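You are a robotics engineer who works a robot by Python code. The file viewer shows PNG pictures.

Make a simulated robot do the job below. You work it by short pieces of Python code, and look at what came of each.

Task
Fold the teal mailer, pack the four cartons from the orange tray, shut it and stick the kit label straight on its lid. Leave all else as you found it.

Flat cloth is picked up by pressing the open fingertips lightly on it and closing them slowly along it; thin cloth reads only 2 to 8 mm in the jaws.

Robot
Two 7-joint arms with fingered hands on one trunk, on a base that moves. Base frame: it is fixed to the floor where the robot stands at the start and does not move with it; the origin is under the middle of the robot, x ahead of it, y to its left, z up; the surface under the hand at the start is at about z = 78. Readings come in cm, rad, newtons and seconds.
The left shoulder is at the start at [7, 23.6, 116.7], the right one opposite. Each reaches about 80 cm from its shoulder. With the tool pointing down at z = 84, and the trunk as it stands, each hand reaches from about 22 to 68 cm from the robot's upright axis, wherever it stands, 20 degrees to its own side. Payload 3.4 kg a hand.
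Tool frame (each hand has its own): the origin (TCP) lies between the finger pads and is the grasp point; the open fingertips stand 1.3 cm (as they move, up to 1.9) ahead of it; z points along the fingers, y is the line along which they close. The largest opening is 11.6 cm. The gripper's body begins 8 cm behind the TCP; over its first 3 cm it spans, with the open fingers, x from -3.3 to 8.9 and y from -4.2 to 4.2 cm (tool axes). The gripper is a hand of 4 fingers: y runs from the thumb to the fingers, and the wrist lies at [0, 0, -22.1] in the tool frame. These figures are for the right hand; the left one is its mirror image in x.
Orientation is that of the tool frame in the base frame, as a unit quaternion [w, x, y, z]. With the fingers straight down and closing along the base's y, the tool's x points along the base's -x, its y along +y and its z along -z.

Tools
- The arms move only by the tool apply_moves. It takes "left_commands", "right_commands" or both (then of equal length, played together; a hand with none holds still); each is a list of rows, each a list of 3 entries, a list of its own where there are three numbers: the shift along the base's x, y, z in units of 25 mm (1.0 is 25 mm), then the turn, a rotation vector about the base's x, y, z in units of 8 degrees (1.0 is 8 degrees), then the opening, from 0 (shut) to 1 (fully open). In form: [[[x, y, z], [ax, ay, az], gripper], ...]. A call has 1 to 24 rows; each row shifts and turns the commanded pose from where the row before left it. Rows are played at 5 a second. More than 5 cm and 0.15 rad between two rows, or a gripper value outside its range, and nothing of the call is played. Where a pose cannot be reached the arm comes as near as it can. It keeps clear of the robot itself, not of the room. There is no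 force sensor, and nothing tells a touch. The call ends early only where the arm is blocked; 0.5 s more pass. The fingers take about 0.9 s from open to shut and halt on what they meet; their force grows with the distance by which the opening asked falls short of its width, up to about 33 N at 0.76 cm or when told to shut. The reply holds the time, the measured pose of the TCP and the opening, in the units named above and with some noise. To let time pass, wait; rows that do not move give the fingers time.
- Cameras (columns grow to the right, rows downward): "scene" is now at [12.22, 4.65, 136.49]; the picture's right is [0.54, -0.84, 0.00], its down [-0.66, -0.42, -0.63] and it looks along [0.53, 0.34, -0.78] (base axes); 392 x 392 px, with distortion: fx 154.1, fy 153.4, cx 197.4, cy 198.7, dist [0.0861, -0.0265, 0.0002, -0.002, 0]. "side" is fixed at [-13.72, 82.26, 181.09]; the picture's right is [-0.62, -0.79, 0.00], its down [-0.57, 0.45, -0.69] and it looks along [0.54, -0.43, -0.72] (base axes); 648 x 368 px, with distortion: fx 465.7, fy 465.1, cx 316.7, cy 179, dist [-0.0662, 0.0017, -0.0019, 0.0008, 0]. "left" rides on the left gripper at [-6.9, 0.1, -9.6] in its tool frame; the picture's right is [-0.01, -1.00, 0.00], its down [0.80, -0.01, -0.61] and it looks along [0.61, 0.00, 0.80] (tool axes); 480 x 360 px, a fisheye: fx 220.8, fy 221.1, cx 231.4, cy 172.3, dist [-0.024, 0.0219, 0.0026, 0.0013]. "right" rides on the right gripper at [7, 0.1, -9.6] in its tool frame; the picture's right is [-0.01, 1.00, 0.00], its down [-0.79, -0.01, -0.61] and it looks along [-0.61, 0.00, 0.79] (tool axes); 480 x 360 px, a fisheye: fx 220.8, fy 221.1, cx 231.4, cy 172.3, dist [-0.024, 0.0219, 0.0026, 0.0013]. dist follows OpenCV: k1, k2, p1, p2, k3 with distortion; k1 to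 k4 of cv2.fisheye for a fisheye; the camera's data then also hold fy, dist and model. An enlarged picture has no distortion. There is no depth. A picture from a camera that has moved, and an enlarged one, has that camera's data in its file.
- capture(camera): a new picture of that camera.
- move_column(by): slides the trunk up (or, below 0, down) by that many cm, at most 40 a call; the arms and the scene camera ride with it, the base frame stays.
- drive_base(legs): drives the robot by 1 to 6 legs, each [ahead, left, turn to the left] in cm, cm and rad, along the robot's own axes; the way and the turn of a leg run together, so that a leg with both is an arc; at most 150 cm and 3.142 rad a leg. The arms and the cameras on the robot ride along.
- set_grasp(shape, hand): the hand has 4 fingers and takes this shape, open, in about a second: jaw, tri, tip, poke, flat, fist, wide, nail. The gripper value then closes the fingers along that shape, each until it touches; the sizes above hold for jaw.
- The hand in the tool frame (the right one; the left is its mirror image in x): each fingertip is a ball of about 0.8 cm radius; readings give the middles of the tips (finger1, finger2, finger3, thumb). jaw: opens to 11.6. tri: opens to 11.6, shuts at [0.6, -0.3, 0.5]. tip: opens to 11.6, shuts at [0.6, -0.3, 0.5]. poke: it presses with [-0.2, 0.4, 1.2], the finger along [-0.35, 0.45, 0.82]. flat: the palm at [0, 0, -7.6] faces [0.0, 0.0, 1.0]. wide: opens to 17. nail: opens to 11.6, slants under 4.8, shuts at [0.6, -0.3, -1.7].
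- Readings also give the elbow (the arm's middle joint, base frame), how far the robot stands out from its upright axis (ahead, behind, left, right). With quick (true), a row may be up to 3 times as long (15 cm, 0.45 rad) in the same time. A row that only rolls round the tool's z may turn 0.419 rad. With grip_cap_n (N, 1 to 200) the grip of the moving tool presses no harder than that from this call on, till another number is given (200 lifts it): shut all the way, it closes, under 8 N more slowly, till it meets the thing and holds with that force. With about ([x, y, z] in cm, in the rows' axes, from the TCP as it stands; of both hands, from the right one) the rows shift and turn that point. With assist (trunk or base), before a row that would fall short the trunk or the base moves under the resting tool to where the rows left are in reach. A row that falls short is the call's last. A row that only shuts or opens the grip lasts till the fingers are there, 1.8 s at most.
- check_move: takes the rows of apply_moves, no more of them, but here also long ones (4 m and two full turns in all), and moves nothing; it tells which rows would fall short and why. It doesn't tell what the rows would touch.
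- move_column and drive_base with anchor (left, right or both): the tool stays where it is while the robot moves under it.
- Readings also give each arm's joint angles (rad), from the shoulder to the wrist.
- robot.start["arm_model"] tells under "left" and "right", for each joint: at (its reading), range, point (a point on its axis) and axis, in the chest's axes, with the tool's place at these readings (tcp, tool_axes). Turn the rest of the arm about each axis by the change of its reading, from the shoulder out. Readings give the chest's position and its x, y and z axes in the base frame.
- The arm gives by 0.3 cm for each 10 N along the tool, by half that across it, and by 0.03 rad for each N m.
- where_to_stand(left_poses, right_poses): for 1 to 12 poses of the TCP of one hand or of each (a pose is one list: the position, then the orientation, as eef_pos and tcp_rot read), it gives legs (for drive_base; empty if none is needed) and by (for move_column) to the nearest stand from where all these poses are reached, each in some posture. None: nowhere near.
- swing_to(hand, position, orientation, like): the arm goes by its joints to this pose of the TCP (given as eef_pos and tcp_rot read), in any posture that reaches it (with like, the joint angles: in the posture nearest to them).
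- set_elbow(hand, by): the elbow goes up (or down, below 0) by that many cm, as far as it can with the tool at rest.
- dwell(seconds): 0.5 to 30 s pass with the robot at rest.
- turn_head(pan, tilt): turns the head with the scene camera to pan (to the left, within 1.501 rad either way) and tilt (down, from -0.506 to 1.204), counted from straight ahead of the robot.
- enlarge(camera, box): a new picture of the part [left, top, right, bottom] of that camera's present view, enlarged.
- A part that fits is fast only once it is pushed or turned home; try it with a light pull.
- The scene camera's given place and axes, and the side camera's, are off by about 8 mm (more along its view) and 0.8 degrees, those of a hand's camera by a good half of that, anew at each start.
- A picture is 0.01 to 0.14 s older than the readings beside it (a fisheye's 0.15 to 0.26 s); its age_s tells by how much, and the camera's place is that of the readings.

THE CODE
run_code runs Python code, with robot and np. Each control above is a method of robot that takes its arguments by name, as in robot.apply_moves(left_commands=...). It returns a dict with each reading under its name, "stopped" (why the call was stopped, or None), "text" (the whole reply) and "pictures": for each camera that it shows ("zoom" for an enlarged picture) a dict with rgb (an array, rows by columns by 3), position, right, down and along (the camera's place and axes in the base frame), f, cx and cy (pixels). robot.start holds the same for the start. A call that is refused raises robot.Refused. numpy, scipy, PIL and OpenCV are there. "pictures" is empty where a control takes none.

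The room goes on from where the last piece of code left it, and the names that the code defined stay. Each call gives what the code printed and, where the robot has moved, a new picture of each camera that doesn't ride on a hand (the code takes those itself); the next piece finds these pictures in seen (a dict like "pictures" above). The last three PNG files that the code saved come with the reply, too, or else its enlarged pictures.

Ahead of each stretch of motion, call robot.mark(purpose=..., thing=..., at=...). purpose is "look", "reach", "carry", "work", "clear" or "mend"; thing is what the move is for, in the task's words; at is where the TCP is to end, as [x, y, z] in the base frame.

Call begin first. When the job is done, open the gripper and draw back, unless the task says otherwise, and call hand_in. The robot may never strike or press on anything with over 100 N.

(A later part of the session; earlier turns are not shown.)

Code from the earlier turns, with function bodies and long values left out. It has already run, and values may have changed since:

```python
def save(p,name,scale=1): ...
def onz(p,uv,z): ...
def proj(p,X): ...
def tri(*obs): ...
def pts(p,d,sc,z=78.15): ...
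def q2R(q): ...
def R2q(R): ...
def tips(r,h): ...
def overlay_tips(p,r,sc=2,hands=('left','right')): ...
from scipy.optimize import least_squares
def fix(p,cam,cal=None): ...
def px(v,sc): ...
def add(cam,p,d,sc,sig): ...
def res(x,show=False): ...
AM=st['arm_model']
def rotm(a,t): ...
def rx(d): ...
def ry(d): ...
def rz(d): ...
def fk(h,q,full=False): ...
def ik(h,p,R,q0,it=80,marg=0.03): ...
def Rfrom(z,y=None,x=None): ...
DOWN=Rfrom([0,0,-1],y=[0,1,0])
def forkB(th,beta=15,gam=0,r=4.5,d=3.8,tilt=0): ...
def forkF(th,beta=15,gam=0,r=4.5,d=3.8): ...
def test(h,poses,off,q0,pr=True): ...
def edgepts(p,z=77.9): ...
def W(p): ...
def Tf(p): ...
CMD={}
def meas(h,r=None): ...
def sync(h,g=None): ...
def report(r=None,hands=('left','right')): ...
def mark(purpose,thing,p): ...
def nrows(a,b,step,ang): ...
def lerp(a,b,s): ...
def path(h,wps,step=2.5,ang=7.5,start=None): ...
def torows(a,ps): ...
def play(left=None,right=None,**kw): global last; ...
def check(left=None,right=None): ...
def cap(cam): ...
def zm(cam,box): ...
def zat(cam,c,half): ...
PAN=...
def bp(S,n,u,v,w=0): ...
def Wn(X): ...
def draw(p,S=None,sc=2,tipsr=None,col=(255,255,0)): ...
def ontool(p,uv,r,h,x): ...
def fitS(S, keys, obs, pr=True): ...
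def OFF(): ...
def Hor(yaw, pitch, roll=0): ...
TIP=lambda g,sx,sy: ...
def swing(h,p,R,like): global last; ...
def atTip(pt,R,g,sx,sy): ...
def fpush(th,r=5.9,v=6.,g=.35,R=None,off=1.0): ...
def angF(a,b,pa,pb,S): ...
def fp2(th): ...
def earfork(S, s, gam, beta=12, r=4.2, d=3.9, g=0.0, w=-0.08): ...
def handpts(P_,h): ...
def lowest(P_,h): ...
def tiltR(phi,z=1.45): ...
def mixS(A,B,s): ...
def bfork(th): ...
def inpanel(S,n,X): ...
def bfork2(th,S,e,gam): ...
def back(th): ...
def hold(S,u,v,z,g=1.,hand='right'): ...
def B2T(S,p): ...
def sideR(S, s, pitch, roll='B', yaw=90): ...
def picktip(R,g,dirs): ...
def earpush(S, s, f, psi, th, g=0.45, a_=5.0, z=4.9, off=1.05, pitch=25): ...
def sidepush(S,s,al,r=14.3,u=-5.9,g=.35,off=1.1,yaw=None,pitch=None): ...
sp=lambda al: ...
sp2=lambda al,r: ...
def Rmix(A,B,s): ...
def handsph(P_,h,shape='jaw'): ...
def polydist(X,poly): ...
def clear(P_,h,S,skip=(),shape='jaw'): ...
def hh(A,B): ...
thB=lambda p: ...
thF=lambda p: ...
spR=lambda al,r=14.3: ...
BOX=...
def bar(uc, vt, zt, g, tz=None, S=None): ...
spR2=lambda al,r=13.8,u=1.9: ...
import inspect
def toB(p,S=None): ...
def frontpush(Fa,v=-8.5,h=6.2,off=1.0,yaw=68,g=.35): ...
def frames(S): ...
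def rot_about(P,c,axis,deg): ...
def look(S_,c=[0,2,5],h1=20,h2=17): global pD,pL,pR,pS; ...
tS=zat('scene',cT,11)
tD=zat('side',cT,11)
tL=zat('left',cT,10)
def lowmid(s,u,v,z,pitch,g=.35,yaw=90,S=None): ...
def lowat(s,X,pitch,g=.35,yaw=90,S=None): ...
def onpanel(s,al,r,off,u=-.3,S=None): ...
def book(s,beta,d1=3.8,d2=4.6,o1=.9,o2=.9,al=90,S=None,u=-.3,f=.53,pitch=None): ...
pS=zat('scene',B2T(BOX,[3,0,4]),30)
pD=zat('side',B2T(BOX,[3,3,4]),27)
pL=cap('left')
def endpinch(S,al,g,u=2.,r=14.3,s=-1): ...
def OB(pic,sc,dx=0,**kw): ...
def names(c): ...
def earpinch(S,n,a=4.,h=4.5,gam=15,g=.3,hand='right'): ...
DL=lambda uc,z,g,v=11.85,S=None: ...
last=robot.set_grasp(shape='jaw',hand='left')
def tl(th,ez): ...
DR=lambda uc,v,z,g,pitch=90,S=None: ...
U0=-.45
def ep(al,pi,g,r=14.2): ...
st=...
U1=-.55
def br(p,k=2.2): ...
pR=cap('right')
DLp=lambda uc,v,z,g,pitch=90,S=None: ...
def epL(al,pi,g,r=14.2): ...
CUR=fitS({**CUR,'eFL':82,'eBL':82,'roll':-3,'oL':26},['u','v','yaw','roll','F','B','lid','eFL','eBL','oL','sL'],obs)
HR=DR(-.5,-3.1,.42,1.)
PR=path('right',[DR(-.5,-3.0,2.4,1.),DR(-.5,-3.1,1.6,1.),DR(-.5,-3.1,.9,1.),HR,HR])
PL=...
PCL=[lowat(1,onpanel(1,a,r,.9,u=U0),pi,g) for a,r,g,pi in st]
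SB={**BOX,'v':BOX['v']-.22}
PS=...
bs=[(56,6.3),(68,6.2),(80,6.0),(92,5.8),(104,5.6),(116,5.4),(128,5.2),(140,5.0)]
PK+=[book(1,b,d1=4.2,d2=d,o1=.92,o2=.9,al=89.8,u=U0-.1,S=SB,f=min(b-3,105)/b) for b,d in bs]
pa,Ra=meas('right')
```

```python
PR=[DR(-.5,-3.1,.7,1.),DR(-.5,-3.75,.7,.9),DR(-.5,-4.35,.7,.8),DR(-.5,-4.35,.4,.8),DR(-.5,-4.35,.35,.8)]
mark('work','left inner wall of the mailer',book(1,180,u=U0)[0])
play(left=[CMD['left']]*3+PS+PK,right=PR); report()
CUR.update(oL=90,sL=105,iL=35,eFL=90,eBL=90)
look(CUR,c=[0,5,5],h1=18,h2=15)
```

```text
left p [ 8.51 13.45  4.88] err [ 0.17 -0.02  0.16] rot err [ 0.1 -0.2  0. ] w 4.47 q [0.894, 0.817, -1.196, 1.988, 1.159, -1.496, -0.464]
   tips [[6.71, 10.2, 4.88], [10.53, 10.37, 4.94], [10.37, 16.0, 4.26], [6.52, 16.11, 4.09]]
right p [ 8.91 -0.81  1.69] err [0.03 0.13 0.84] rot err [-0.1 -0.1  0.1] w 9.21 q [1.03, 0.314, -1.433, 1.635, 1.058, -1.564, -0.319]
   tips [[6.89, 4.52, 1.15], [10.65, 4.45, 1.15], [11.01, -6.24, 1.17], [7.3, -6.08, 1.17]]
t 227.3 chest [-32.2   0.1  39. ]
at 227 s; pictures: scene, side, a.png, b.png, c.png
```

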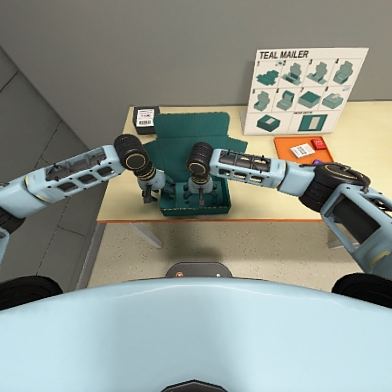

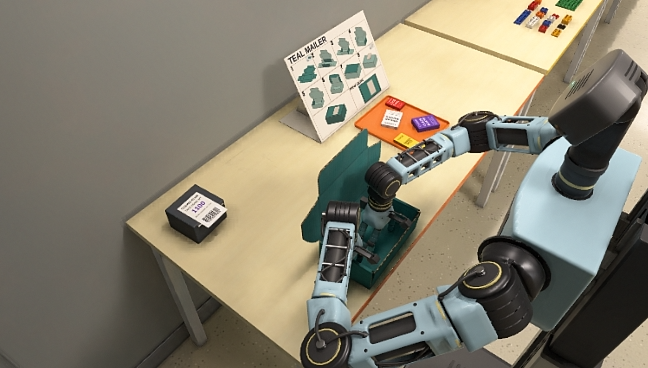

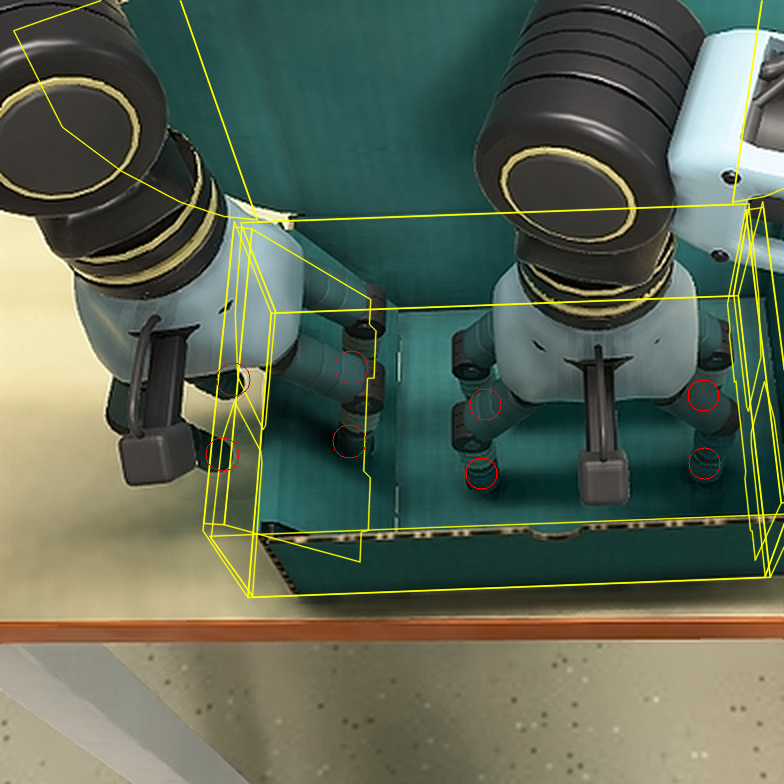

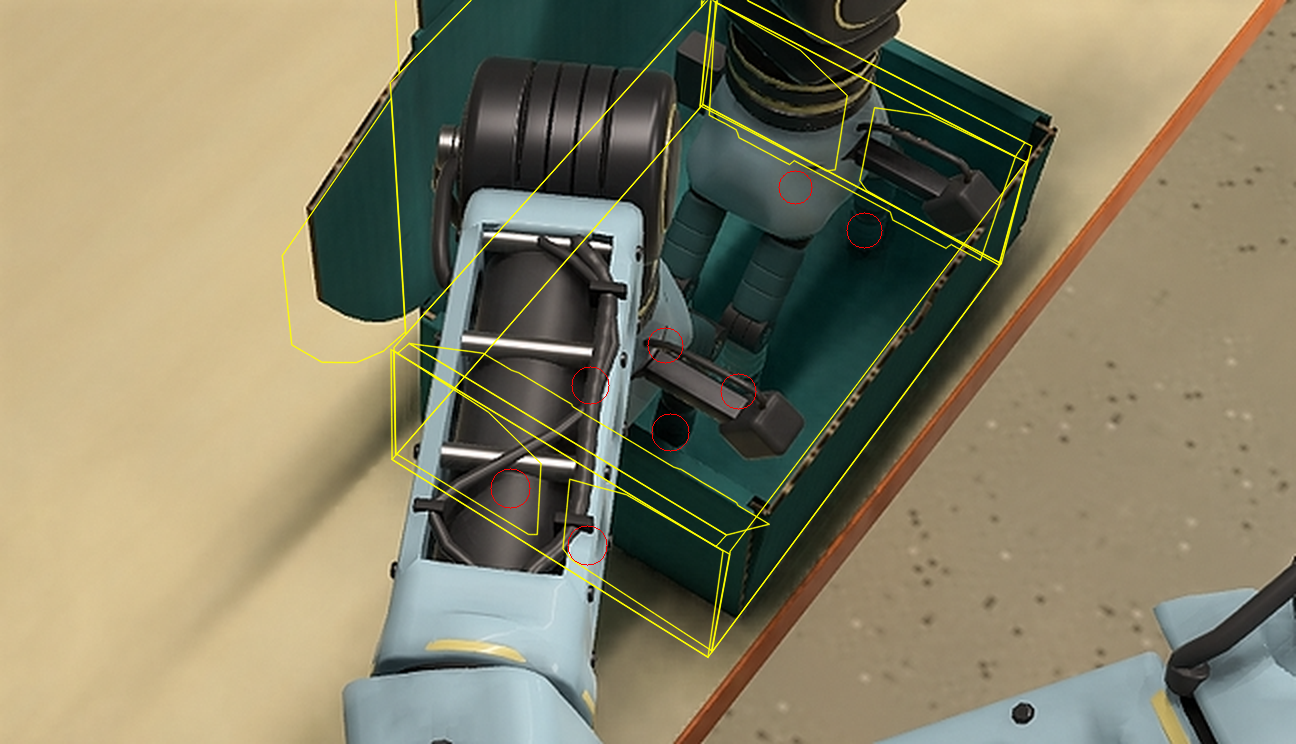

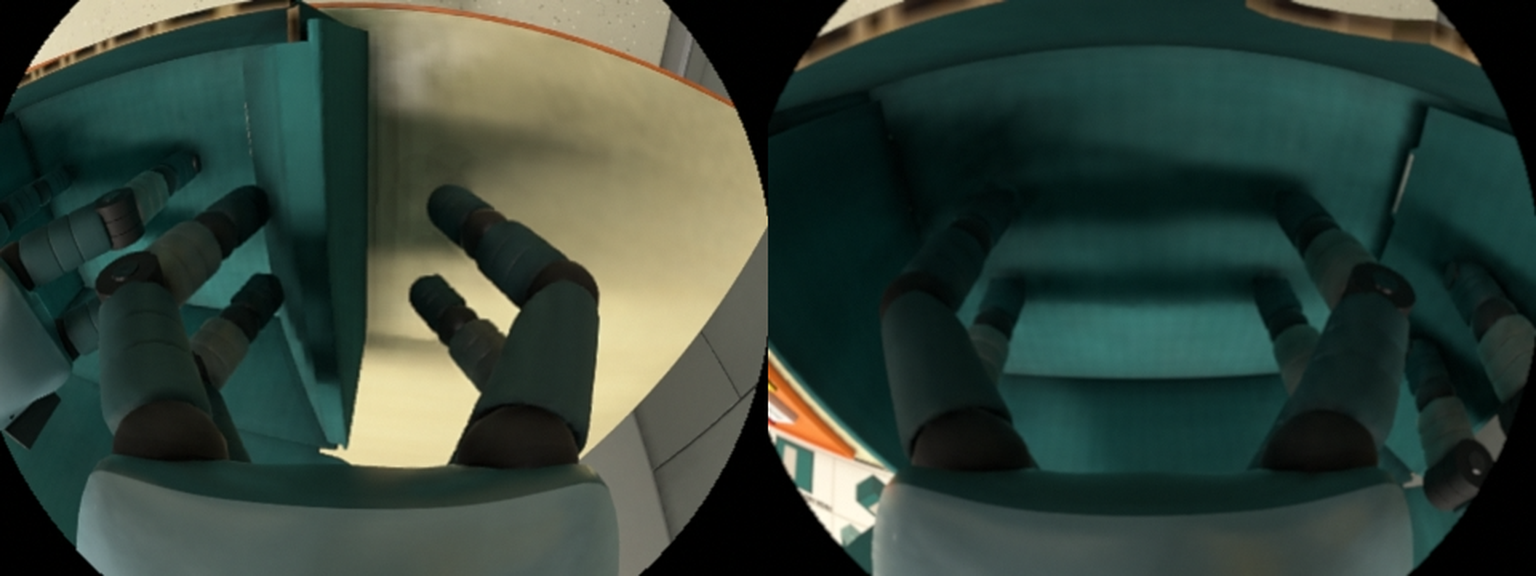

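```python
obs=OB(pS,2,FLt=(263,539),FLb=(301,600),BLt=(291,222))
obs+=OB(pD,2,FLt=(764,514),FLb=(742,614),FRt=(1052,131),wL1=(308,211),wL2=(318,299),BLt=(421,311),oLf=(757,513))
obs+=OB(pL,1.6,FLt=(298,5),oLf=(318,20),FLb=(368,31),oLb=(346,447),iLf=(243,62))
obs+=OB(pR,1.6,768,iLf=(1427,107),BLt=(1420,484))
obs+=[(pL,1.6,'sL',(-7.48,20.72),(279,44))]
CUR=fitS({**CUR,'v':1.4,'iL':43},['u','v','yaw','F','B','lid','oL','sL','iL'],obs)
BOX.update({k:CUR[k] for k in ('u','v','yaw')})
save(draw(pL,CUR,2.5,last),'b.png')
for t in Tf(tips(last,'left')): print(toB(t).round(2),inpanel(CUR,'iL',t).round(2),inpanel(CUR,'oL',t).round(2))
print(toB(CMD['left'][0]),toB(CMD['right'][0]))
```

```text
{'u': 9.56, 'v': 1.27, 'yaw': 1.81, 'F': 86.83, 'B': 90.71, 'lid': -5.04, 'oL': 89.01, 'sL': 110.18, 'iL': 38.33} res 6.2
[-2.57  9.02  4.88] [-2.57 24.48 -0.5 ] [-2.57 16.68  3.16]
[1.25 9.07 4.94] [ 1.25 24.4  -0.49] [ 1.25 16.74  3.11]
[ 1.27 14.7   4.26] [ 1.27 21.95  4.62] [ 1.27 16.16 -2.53]
[-2.57 14.93  4.09] [-2.57 21.97  4.91] [-2.57 15.98 -2.76]
[-0.83223321 12.2307266   4.72012212] [-0.74206103 -2.19208872  0.85      ]
at 227 s; pictures: b.png
```

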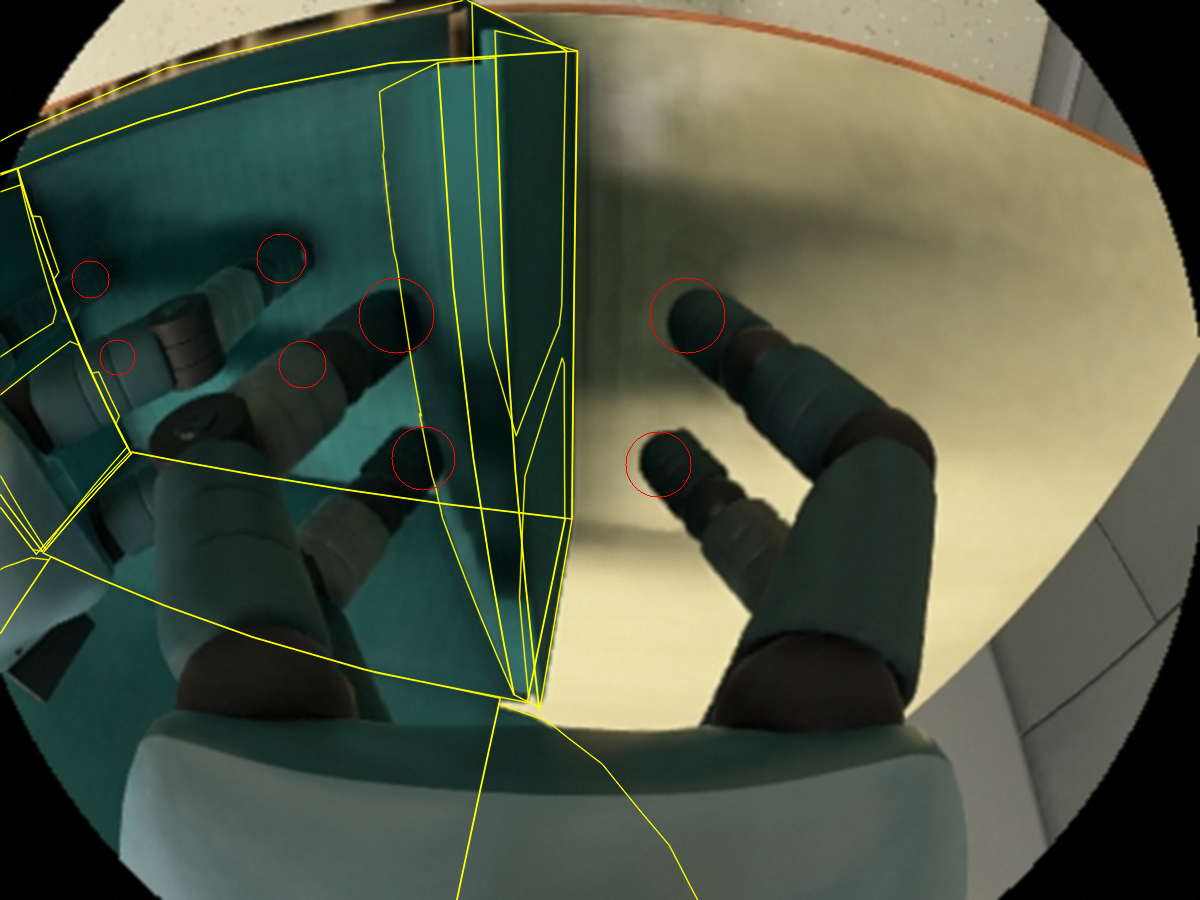

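```python
PL=[DLp(U1,11.5,4.15,.29,85),DLp(U1,11.5,4.0,.22,87),DLp(U1,11.6,3.9,.15,89),DLp(U1,11.7,3.8,.08),DLp(U1,11.7,3.6,0.),DLp(U1,11.7,3.4,0.),DLp(U1,11.7,3.4,0.),
    DLp(U1,11.7,3.5,.05),DLp(U1,11.7,3.5,.09),DLp(U1,11.7,3.35,.12),DLp(U1,11.7,3.15,.12),DLp(U1,11.7,2.95,.15),DLp(U1,11.7,2.85,.2),DLp(U1,11.7,2.85,.3)]
R0=CMD['right']
play(left=PL,right=[[R0[0]+np.array([0,0,.5]),R0[1],R0[2]]]); report()
q1=zat('right',B2T(BOX,[0,11.3,1]),7); q2=zat('scene',B2T(BOX,[0,10,2]),8); pL=cap('left')
save(br(q1),'a.png',2); save(br(q2),'b.png',2); save(br(pL),'c.png',2)
```

```text
left p [ 8.76 13.13  3.37] err [0.12 0.18 0.02] rot err [-0.1 -0.2  0.1] w 3.47 q [0.925, 0.71, -1.269, 1.922, 1.07, -1.595, -0.408]
   tips [[6.94, 10.52, 2.99], [10.78, 10.68, 2.98], [10.58, 15.61, 2.87], [6.77, 15.56, 2.8]]
right p [ 8.88 -0.86  1.64] err [-0.01  0.09  0.29] rot err [0.1 0.1 0.1] w 9.1 q [1.026, 0.321, -1.431, 1.646, 1.056, -1.562, -0.316]
   tips [[6.86, 4.47, 1.14], [10.66, 4.68, 1.14], [11.06, -6.2, 1.23], [7.22, -6.44, 1.2]]
t 232.2 chest [-32.1   0.   38.9]
at 232 s; pictures: scene, side, a.png, b.png, c.png
```

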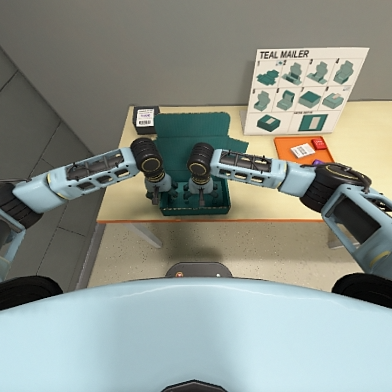

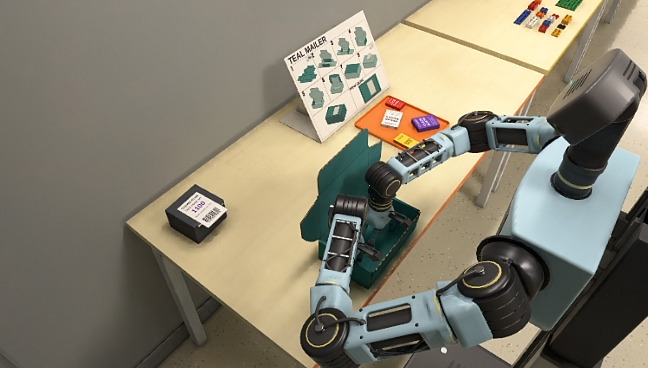

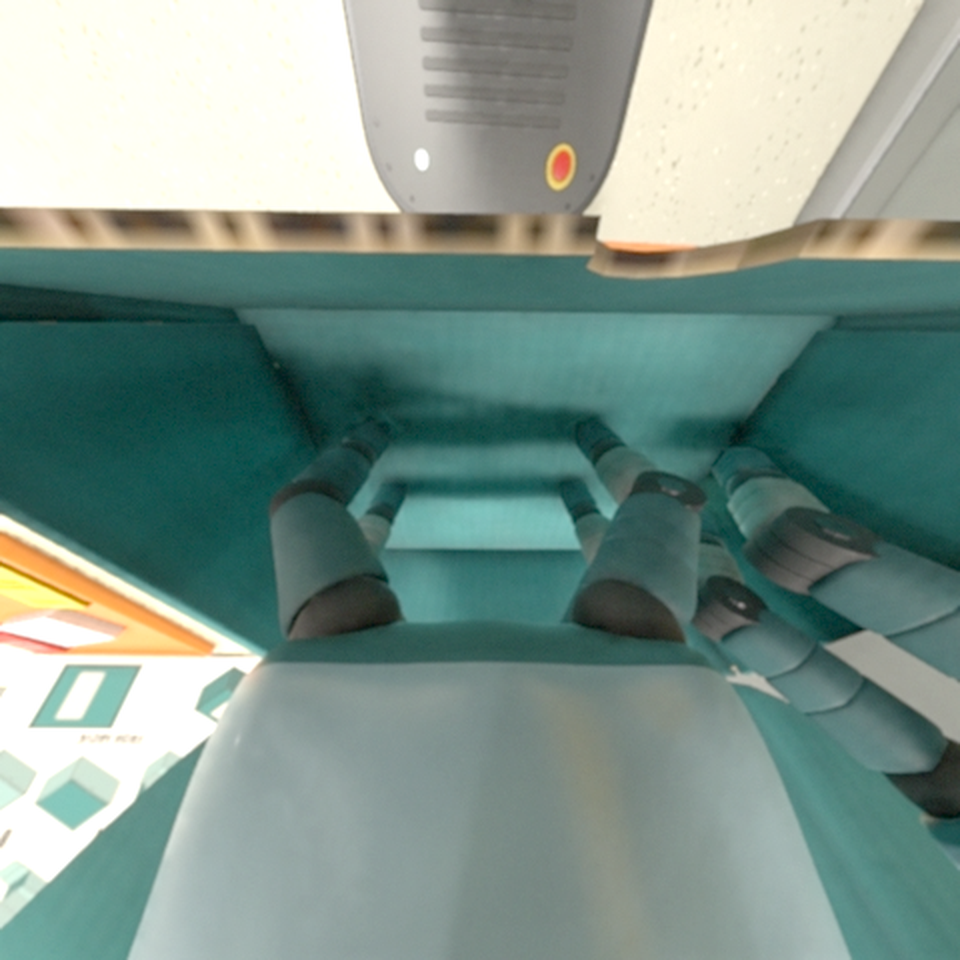

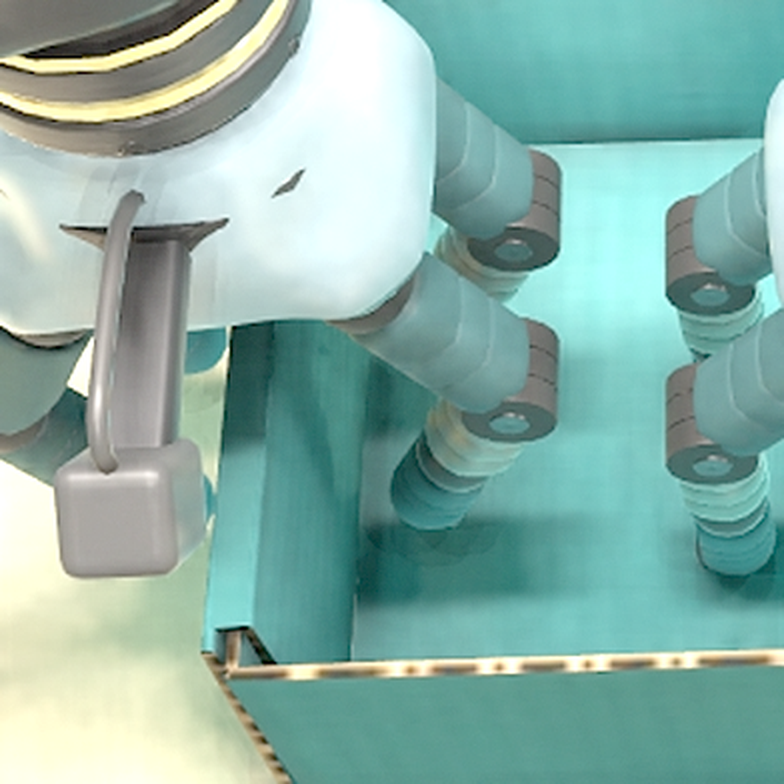

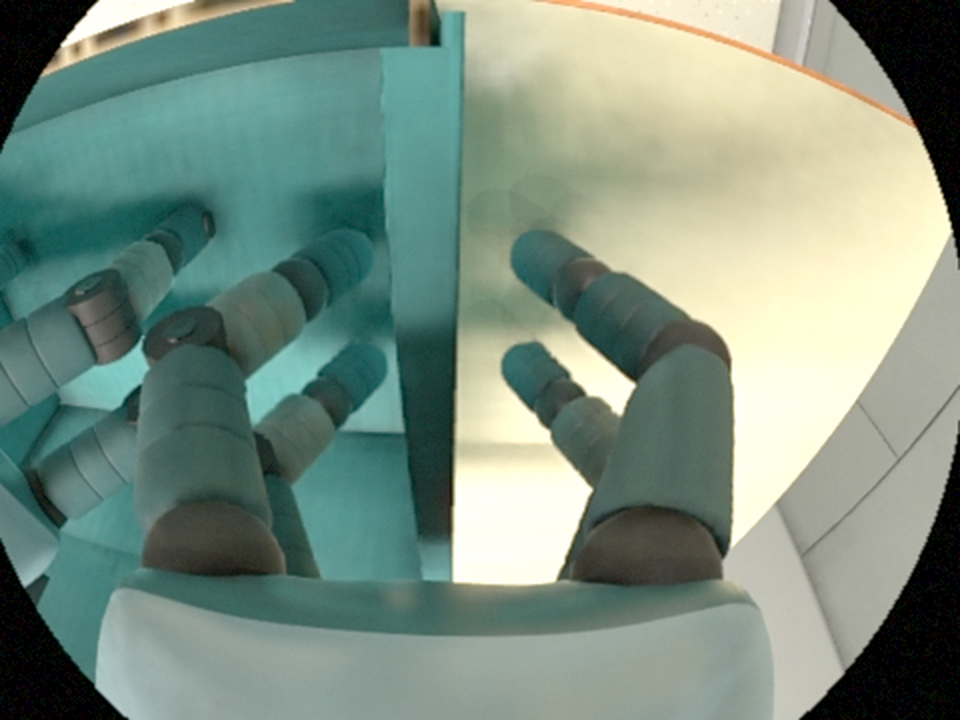

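```python
cL=Tf(np.array([72,56,85.]))
lD=zat('side',cL,9); lS=zat('scene',cL,11)
save(lD,'a.png',2); save(lS,'b.png',2.5); print(cL)
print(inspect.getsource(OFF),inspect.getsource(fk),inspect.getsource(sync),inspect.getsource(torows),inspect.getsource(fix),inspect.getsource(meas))
print({k:v for k,v in last.items() if k not in('pictures','text')})
```

```text
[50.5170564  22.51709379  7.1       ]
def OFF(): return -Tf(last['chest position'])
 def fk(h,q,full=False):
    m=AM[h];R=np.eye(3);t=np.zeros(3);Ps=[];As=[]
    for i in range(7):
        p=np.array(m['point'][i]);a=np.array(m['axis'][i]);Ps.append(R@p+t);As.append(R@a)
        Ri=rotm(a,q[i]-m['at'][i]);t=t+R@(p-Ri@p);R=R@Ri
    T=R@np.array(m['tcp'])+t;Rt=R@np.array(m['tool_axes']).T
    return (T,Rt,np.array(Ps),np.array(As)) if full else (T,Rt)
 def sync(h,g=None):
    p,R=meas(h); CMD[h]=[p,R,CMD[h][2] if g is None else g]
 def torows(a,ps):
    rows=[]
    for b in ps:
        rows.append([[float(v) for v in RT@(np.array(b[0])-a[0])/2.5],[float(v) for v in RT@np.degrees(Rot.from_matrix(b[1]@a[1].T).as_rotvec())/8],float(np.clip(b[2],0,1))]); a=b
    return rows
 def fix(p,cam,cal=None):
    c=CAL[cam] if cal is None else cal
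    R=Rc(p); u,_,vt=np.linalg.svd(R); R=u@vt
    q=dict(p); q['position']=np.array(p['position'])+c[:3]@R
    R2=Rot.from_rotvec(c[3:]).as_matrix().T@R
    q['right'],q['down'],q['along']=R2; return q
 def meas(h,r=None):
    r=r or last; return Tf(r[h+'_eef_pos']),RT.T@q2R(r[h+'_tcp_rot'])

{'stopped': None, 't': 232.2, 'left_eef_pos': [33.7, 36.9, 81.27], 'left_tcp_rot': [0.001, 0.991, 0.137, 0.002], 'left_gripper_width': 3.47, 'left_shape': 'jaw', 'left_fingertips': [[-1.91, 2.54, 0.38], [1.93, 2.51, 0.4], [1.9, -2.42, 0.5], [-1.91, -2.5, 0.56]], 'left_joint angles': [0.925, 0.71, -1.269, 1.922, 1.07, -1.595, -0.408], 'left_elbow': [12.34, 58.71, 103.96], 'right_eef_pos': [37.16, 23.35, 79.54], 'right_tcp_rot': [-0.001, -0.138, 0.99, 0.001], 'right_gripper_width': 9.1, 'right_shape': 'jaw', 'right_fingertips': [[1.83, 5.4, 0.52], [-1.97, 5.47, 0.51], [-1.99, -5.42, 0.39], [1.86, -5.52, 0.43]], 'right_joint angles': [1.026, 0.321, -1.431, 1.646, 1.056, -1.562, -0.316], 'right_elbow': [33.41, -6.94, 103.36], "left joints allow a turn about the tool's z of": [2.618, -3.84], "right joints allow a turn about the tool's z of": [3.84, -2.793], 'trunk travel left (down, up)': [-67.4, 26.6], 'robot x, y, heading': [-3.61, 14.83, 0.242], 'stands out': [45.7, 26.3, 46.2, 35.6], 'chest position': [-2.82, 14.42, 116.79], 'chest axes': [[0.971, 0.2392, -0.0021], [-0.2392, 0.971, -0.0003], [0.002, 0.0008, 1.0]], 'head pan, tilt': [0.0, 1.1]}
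at 232 s; pictures: a.png, b.png
```

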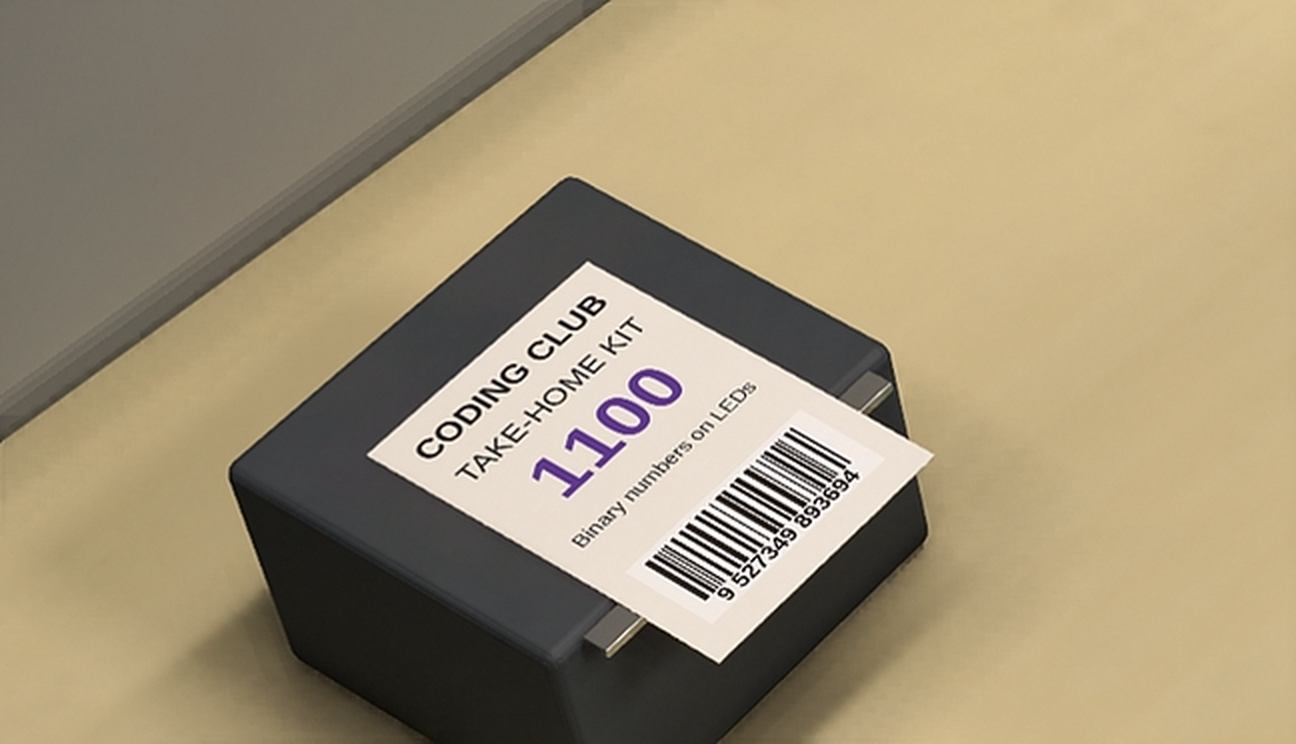

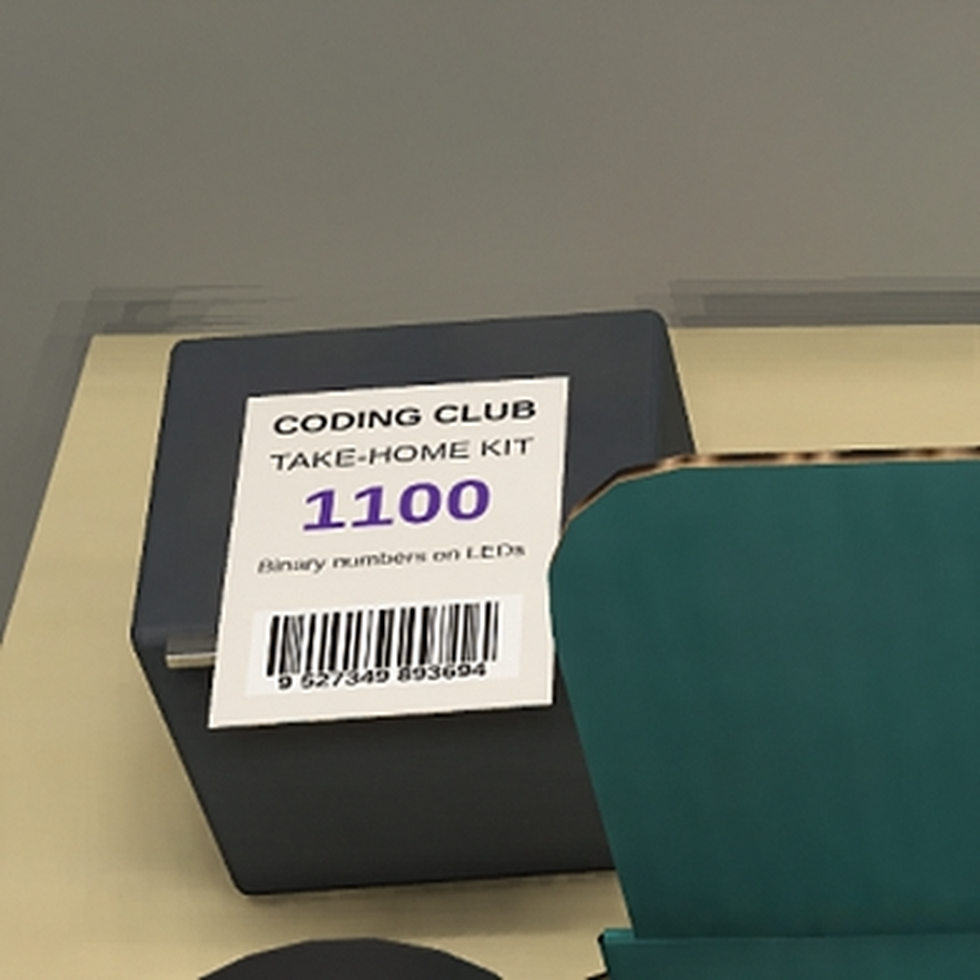

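```python
lab={'FL':((720,663),(209,727)),'FR':((934,456),(551,704)),'BR':((588,261),(569,377)),'BL':((367,455),(249,396)),'lipL':((607,655),(168,666)),'bodyBL':((231,468),(172,343)),'bodyBR':((571,178),(660,312))}
LAB={}
for k,(a,b) in lab.items():
    X,e=tri((lD,px(a,2)),(lS,px(b,2.5))); LAB[k]=Tf(X); print(k,LAB[k].round(2),e)
d=(LAB['BL']+LAB['BR']-LAB['FL']-LAB['FR'])/2; print(np.linalg.norm(d),np.degrees(np.arctan2(d[1],d[0])),np.linalg.norm(LAB['FL']-LAB['FR']))
print(Tf(onz(lS,px((243,893),2.5),77.9)))
```

```text
FL [42.25 27.8   7.46] [0.0, 0.0]
FR [42.95 20.24  7.41] [0.01, 0.01]
BR [54.33 21.19  7.52] [0.02, 0.02]
BL [53.69 28.78  7.55] [0.01, 0.01]
lipL [44.63 29.21  7.24] [0.04, 0.04]
bodyBL [56.   31.07  7.43] [0.03, 0.03]
bodyBR [57.12 19.38  7.26] [0.02, 0.02]
11.449315362827877 4.837202948850502 7.588389078359874
[45.63964787 30.19942007  0.        ]
at 232 s; pictures: none, as the robot has not moved
```

```python
def cornersC(x):
    u,v,a,L,Wd,H=x; Rz=rz(a); return {(i,j,k):np.array([u,v,0])+Rz@np.array([i*L/2,j*Wd/2,0])+np.array([0,0,H if k else ZT]) for i in(1,-1) for j in(1,-1) for k in(0,1)}
ZT=.25
CO={'yellow':([21.1,-40.3,-4,10.2,4.7,1.2],[(tS,2.5,(1,1,1),(97,532)),(tS,2.5,(1,-1,1),(301,539)),(tS,2.5,(-1,-1,1),(403,911)),(tS,2.5,(-1,1,1),(184,903)),(tS,2.5,(1,1,0),(77,560)),(tD,2,(1,1,1),(501,554)),(tD,2,(1,-1,1),(589,476)),(tD,2,(-1,-1,1),(880,629)),(tD,2,(-1,1,1),(793,706)),(tD,2,(1,1,0),(498,581)),(tL,2,(1,1,1),(429,670)),(tL,2,(1,-1,1),(503,602)),(tL,2,(-1,-1,1),(930,624)),(tL,2,(-1,1,1),(876,694))]),
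'white':([32.6,-47.6,109,8.7,5.7,1.3],[(tS,2.5,(1,-1,1),(194,272)),(tS,2.5,(-1,-1,1),(502,182)),(tS,2.5,(-1,1,1),(657,353)),(tS,2.5,(1,1,1),(338,449)),(tS,2.5,(1,1,0),(313,480)),(tS,2.5,(1,-1,0),(172,305)),(tD,2,(1,-1,1),(357,374)),(tD,2,(-1,-1,1),(423,206)),(tD,2,(-1,1,1),(606,241)),(tD,2,(1,1,1),(545,411)),(tD,2,(1,1,0),(543,440)),(tL,2,(1,1,1),(423,573)),(tL,2,(1,1,0),(430,630)),(tL,2,(-1,1,1),(417,473))]),
'red':([36.3,-55.9,2,6,4.25,1.3],[(tS,2.5,(1,1,1),(590,107)),(tS,2.5,(1,-1,1),(759,97)),(tS,2.5,(-1,-1,1),(861,280)),(tS,2.5,(-1,1,1),(686,289)),(tS,2.5,(-1,1,0),(659,322)),(tS,2.5,(1,1,0),(562,143)),(tD,2,(1,1,1),(406,129)),(tD,2,(1,-1,1),(469,66)),(tD,2,(-1,-1,1),(637,129)),(tD,2,(-1,1,1),(576,195)),(tD,2,(-1,1,0),(571,223)),(tL,2,(-1,-1,1),(411,415)),(tL,2,(-1,1,1),(365,454))]),
'purple':([22,-52.5,54,8,5.8,1.9],[(tS,2.5,(1,-1,1),(667,487)),(tS,2.5,(1,1,1),(586,657)),(tS,2.5,(1,1,0),(541,707)),(tS,2.5,(-1,1,0),(916,871)),(tD,2,(1,-1,1),(709,312)),(tD,2,(1,1,1),(791,430)),(tD,2,(-1,1,1),(1036,378)),(tD,2,(-1,-1,1),(948,264)),(tD,2,(1,1,0),(785,474)),(tD,2,(-1,1,0),(1028,423)),(tL,2,(1,-1,1),(567,466)),(tL,2,(1,1,1),(722,510)),(tL,2,(1,1,0),(730,596)),(tL,2,(-1,-1,1),(808,401))])}
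CART={}
for k,(x0,ob) in CO.items():
    def f(x):
        c=cornersC(x); return np.concatenate([(proj(p,Wn(c[i]))[0]-px(pix,sc))/(p['f'] if np.isscalar(p['f']) else p['f'][0])*100 for p,sc,i,pix in ob])
    s=least_squares(f,x0); CART[k]=s.x; print(k,s.x.round(2),np.abs(s.fun).max().round(2))
# rim
for a,b in [((108,905),(795,738)),((765,62),(440,45))]:
    X,e=tri((tS,px(a,2.5)),(tD,px(b,2))); print(Tf(X).round(2),e)
y1=zat('side',[18,-38,1],3.5); y2=zat('scene',[18,-39,1],4.5); y3=zat('side',[37,-57,1],4)
save(y1,'a.png',2); save(y2,'b.png',2); save(y3,'c.png',2)
```

```text
yellow [ 21.08 -40.24  -3.8    9.95   4.45   1.43] 0.21
white [ 32.56 -47.55 109.26   8.51   5.67   1.48] 0.41
red [ 36.23 -55.76   3.28   5.88   4.08   1.53] 0.21
purple [ 22.15 -52.52  55.8    7.99   5.71   2.11] 0.42
[ 14.89 -34.86   3.1 ] [0.07, 0.07]
[ 41.17 -58.89   0.79] [0.05, 0.05]
at 232 s; pictures: a.png, b.png, c.png
```

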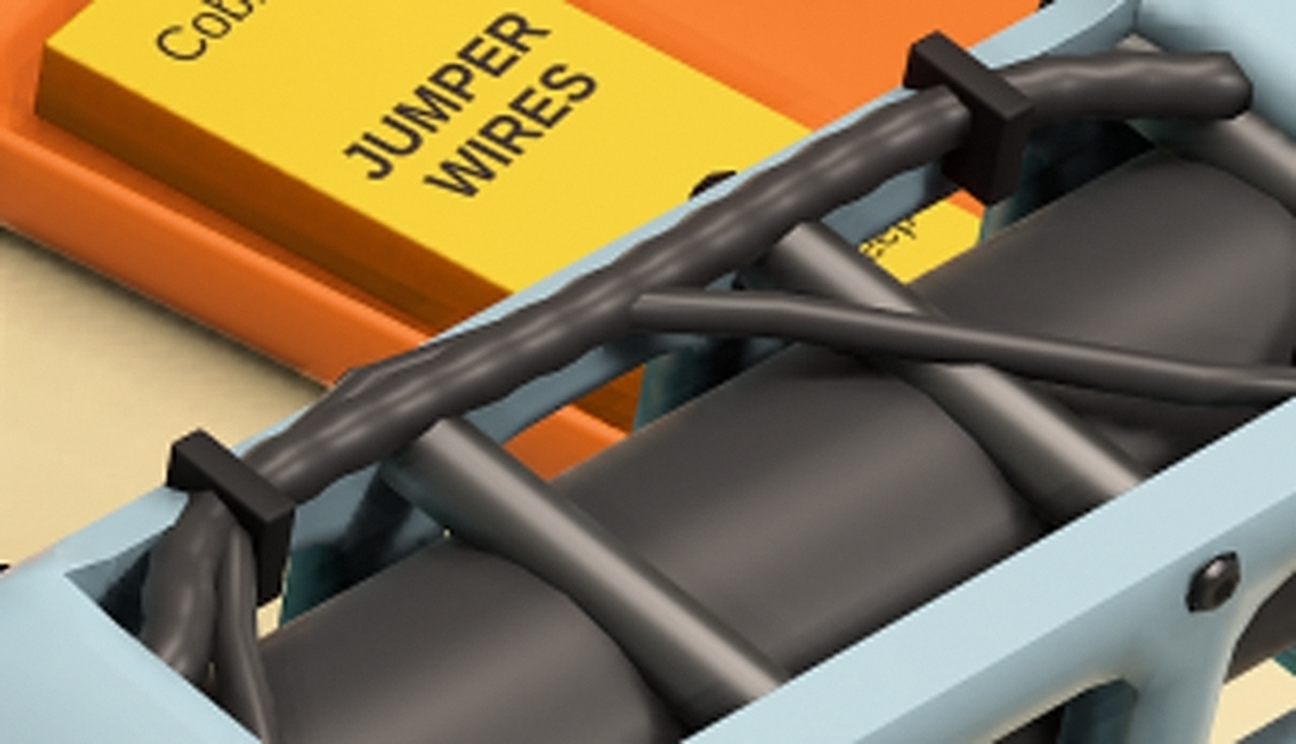

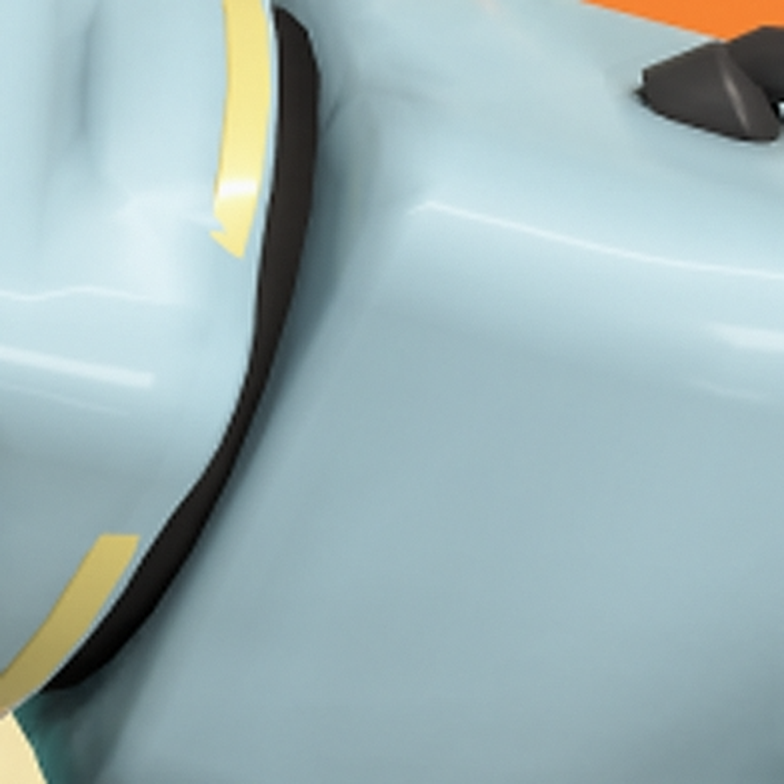

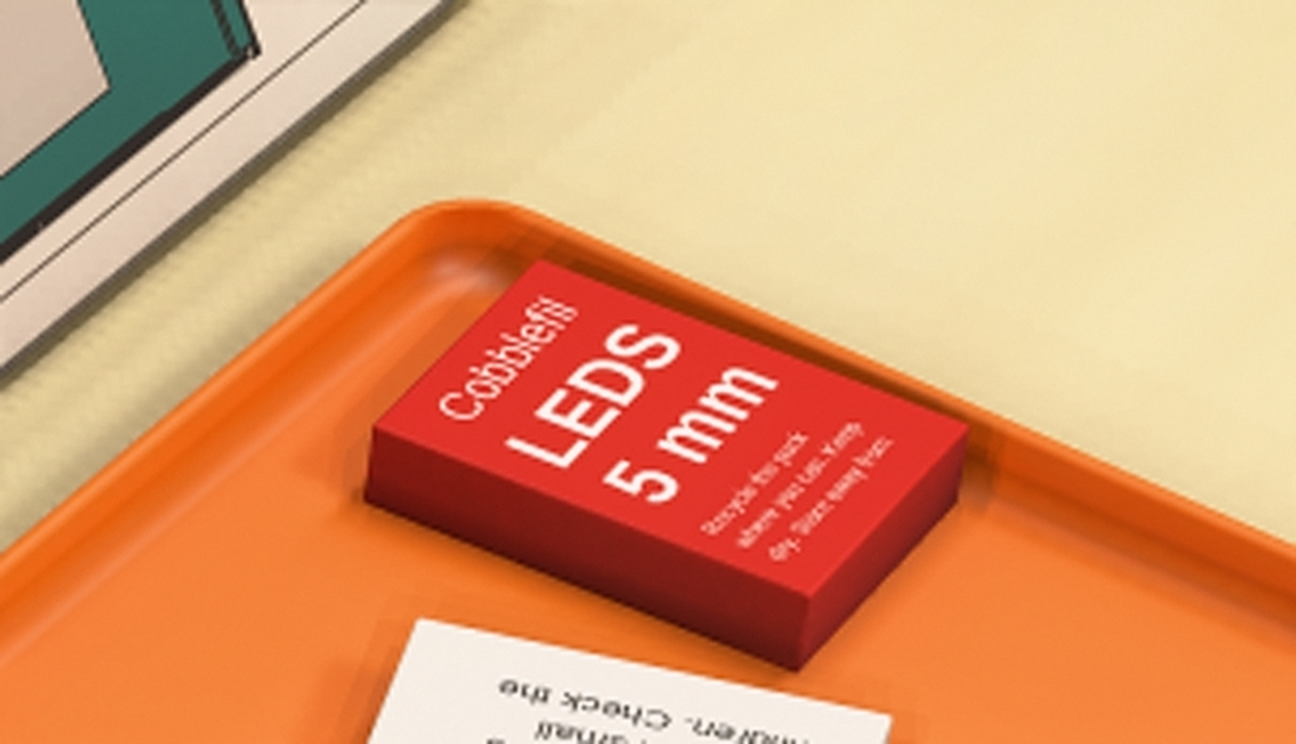

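```python
def topR(a): return rz(a)@DOWN   # right hand down, camera toward heading a+180, jaw along a+90
def wingpinch(S,s,lam,psi,g=0.,ang=45,l=9.2,d=4.3):
    n='wL' if s>0 else 'wR'; Q={**S,'B':90,'lid':90-lam,n:psi}
    Rp_,tp=frames(Q)[n]; el=Rp_@np.array([1,0,0.]); ed=Rp_@np.array([0,s,0.]); c,s_=np.cos(np.radians(ang)),np.sin(np.radians(ang))
    z=-c*el-s_*ed; cam=s_*el-c*ed; xx=cam*(-s)
    return [bp(Q,n,15.42+l,s*(11.05+d),-.05)-.5*z,np.c_[xx,np.cross(z,xx),z],g]
def tuckpinch(S,s,tau,g=0.,lam=90,ang=45,dt=4.3,vv=8.1,camside=1):
    Q={**S,'B':90,'lid':90-lam,'tuck':tau}
    Rp_,tp=frames(Q)['tuck']; el=Rp_@np.array([1,0,0.]); ed=Rp_@np.array([0,s,0.]); c,s_=np.cos(np.radians(ang)),np.sin(np.radians(ang))
    z=-c*el-s_*ed; cam=(s_*el-c*ed)*camside; xx=cam*(-s)
    return [bp(Q,'tuck',30.4+dt,s*vv,-.05)-.5*z,np.c_[xx,np.cross(z,xx),z],g]
SEED={'right':[[1,.5,-1.3,1.8,1.05,-1.55,-.35],[.4,.9,-.6,1.4,2.2,-1.4,-1.6],[.3,.3,-.3,1.8,.2,-.6,0],[.6,.6,-.9,1.9,-.5,-.8,1]],}
SEED['left']=SEED['right']
def reach(h,poses,stand,pr=False):
    cu,cv,cz,cy=stand; Rz=rz(-cy); best=None
    for q0 in SEED[h]:
        q=np.array(q0,float); out=[]
        for P in poses:
            q,e1,e2=ik(h,Rz@(P[0]-np.array([cu,cv,cz])),Rz@P[1],q,it=50); lim=np.array(AM[h]['range']); out.append((e1+e2*.2,np.minimum(q-lim[:,0],lim[:,1]-q).min(),q.copy()))
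        sc=(max(o[0] for o in out).round(1),-min(o[1] for o in out))
        if best is None or sc<best[0]: best=(sc,out)
    if pr:
        for o in best[1]: print('   ',round(o[0],1),o[2].round(2))
    return (float(best[0][0]),round(-float(best[0][1]),2))
def sets(S):
    D={}
    for k,a in (('yellow',-3.8),('white',-70.7),('red',93.3),('purple',55.8)):
        c=CART[k]; D['R '+k]=('right',[[np.array([c[0],c[1],1.7]),topR(a)]])
    D['R box']=('right',[[B2T(S,[0,v_,z_]),topR(S['yaw'])] for v_,z_ in((-7,12),(7,12),(7,2))])
    for s,h in((1,'left'),(-1,'right')):
        D[h+' wing']=(h,[wingpinch(S,s,lam,psi) for lam,psi in((90,0),(90,45),(90,95),(70,93),(48,92))])
    D['R tuck']=('right',[tuckpinch(S,-1,t) for t in(0,40,80,115)])
    Rl=lambda yaw,pi:rz(yaw)@ry(pi)@Rfrom(np.array([1,0,0.]),x=np.array([0,-1.,0]))
    D['L label']=('left',[[np.array([43.3,24.1,7.7]),Rl(4.8,28)],[B2T(S,[-5,0,10]),Rl(S['yaw'],36)]])
    return D
for stand,bx in [((-30,-16,31,15),(20,-2.5,15)),((-28,-16,31,10),(22,-7,10)),((-27,-18,34,12),(22,-7,12))]:
    S_={**BOX,'u':bx[0],'v':bx[1],'yaw':bx[2]}
    print(stand,bx,{k:reach(h,P,stand) for k,(h,P) in sets(S_).items()})
```

```text
(-30, -16, 31, 15) (20, -2.5, 15) {'R yellow': (0.0, 0.52), 'R white': (0.0, 0.44), 'R red': (0.0, 0.51), 'R purple': (0.0, 0.62), 'R box': (0.0, 0.25), 'left wing': (0.0, 0.19), 'right wing': (0.0, 0.18), 'R tuck': (0.0, 0.39), 'L label': (0.0, 0.38)}
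(-28, -16, 31, 10) (22, -7, 10) {'R yellow': (0.0, 0.49), 'R white': (0.0, 0.43), 'R red': (0.0, 0.59), 'R purple': (0.0, 0.61), 'R box': (0.0, 0.28), 'left wing': (0.0, 0.17), 'right wing': (0.0, 0.17), 'R tuck': (0.0, 0.35), 'L label': (0.0, 0.36)}
(-27, -18, 34, 12) (22, -7, 12) {'R yellow': (0.0, 0.56), 'R white': (0.0, 0.48), 'R red': (0.0, 0.6), 'R purple': (0.0, 0.7), 'R box': (0.0, 0.26), 'left wing': (0.0, 0.19), 'right wing': (0.0, 0.17), 'R tuck': (0.0, 0.34), 'L label': (0.0, 0.37)}
at 232 s; pictures: none, as the robot has not moved
```

```python
for stand,bx in [((-27,-18,38.9,0),(22,-10,0)),((-27,-18,38.9,10),(22,-7,8)),((-28,-16,38.9,12),(21,-5,10)),((-25,-16,38.9,5),(23,-8,5))]:
    S_={**BOX,'u':bx[0],'v':bx[1],'yaw':bx[2]}
    print(stand,bx,{k:reach(h,P,stand) for k,(h,P) in sets(S_).items()})
S_={**BOX,'u':22,'v':-7,'yaw':8}
for k in('R red','left wing','right wing','R tuck','L label'):
    print(k); reach(*sets(S_)[k],(-27,-18,38.9,10),pr=True)
# card stand
cS=zat('side',[48,-42,8],20); save(cS,'a.png',2)
```

```text
(-27, -18, 38.9, 0) (22, -10, 0) {'R yellow': (0.0, 0.65), 'R white': (0.0, 0.56), 'R red': (1.6, 0.16), 'R purple': (0.0, 0.65), 'R box': (8.1, 0.03), 'left wing': (0.0, 0.14), 'right wing': (0.0, 0.09), 'R tuck': (0.0, 0.4), 'L label': (0.0, 0.23)}
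(-27, -18, 38.9, 10) (22, -7, 8) {'R yellow': (0.0, 0.66), 'R white': (0.0, 0.56), 'R red': (0.0, 0.58), 'R purple': (0.0, 0.78), 'R box': (0.0, 0.1), 'left wing': (0.0, 0.24), 'right wing': (0.0, 0.13), 'R tuck': (0.0, 0.38), 'L label': (0.0, 0.38)}
(-28, -16, 38.9, 12) (21, -5, 10) {'R yellow': (0.0, 0.69), 'R white': (0.0, 0.58), 'R red': (0.0, 0.39), 'R purple': (0.0, 0.84), 'R box': (0.0, 0.2), 'left wing': (0.0, 0.2), 'right wing': (0.0, 0.16), 'R tuck': (0.0, 0.38), 'L label': (0.0, 0.4)}
(-25, -16, 38.9, 5) (23, -8, 5) {'R yellow': (0.0, 0.66), 'R white': (0.0, 0.55), 'R red': (0.0, 0.53), 'R purple': (0.0, 0.73), 'R box': (0.0, 0.11), 'left wing': (0.0, 0.17), 'right wing': (0.0, 0.11), 'R tuck': (0.0, 0.35), 'L label': (0.0, 0.32)}
R red
    0.0 [ 1.4   0.75 -1.94  0.62 -1.24  1.19 -0.06]
left wing
    0.0 [ 1.13  0.61 -0.87  0.98  1.8  -1.54  0.22]
    0.0 [ 0.84  1.03 -0.88  1.89  1.34 -0.93  1.44]
    0.0 [ 0.54  0.42 -0.67  2.1   0.13 -1.66  2.38]
    0.0 [ 0.01  0.36 -0.56  2.27 -0.39 -1.18  2.32]
    0.0 [-0.5  -0.17 -0.25  2.09 -1.09 -0.16  2.42]
right wing
    0.0 [ 0.91  0.48 -0.52  1.21  1.47 -1.6   0.43]
    0.0 [ 0.52  0.65 -0.47  1.98  0.93 -1.27  1.53]
    0.0 [ 0.31 -0.11 -0.52  2.02 -0.39 -1.68  2.06]
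    0.0 [-0.02  0.08 -0.65  2.18 -0.67 -1.22  2.27]
    0.0 [-0.45 -0.13 -0.47  2.   -1.59 -0.44  2.87]
R tuck
    0.0 [ 1.32  0.53 -1.    1.22  1.83 -1.42  0.66]
    0.0 [ 1.07  0.89 -0.99  1.94  1.38 -0.84  0.65]
    0.0 [ 0.53  0.94 -0.85  2.14  0.33 -0.3   0.81]
    0.0 [ 0.1   0.51 -0.49  1.8  -0.31  0.35  0.54]
L label
    0.0 [ 1.37  0.54 -2.04  0.85  0.02 -0.16 -1.23]
    0.0 [ 1.37  0.4  -1.97  2.14  0.24 -1.58 -1.2 ]
at 232 s; pictures: a.png
```

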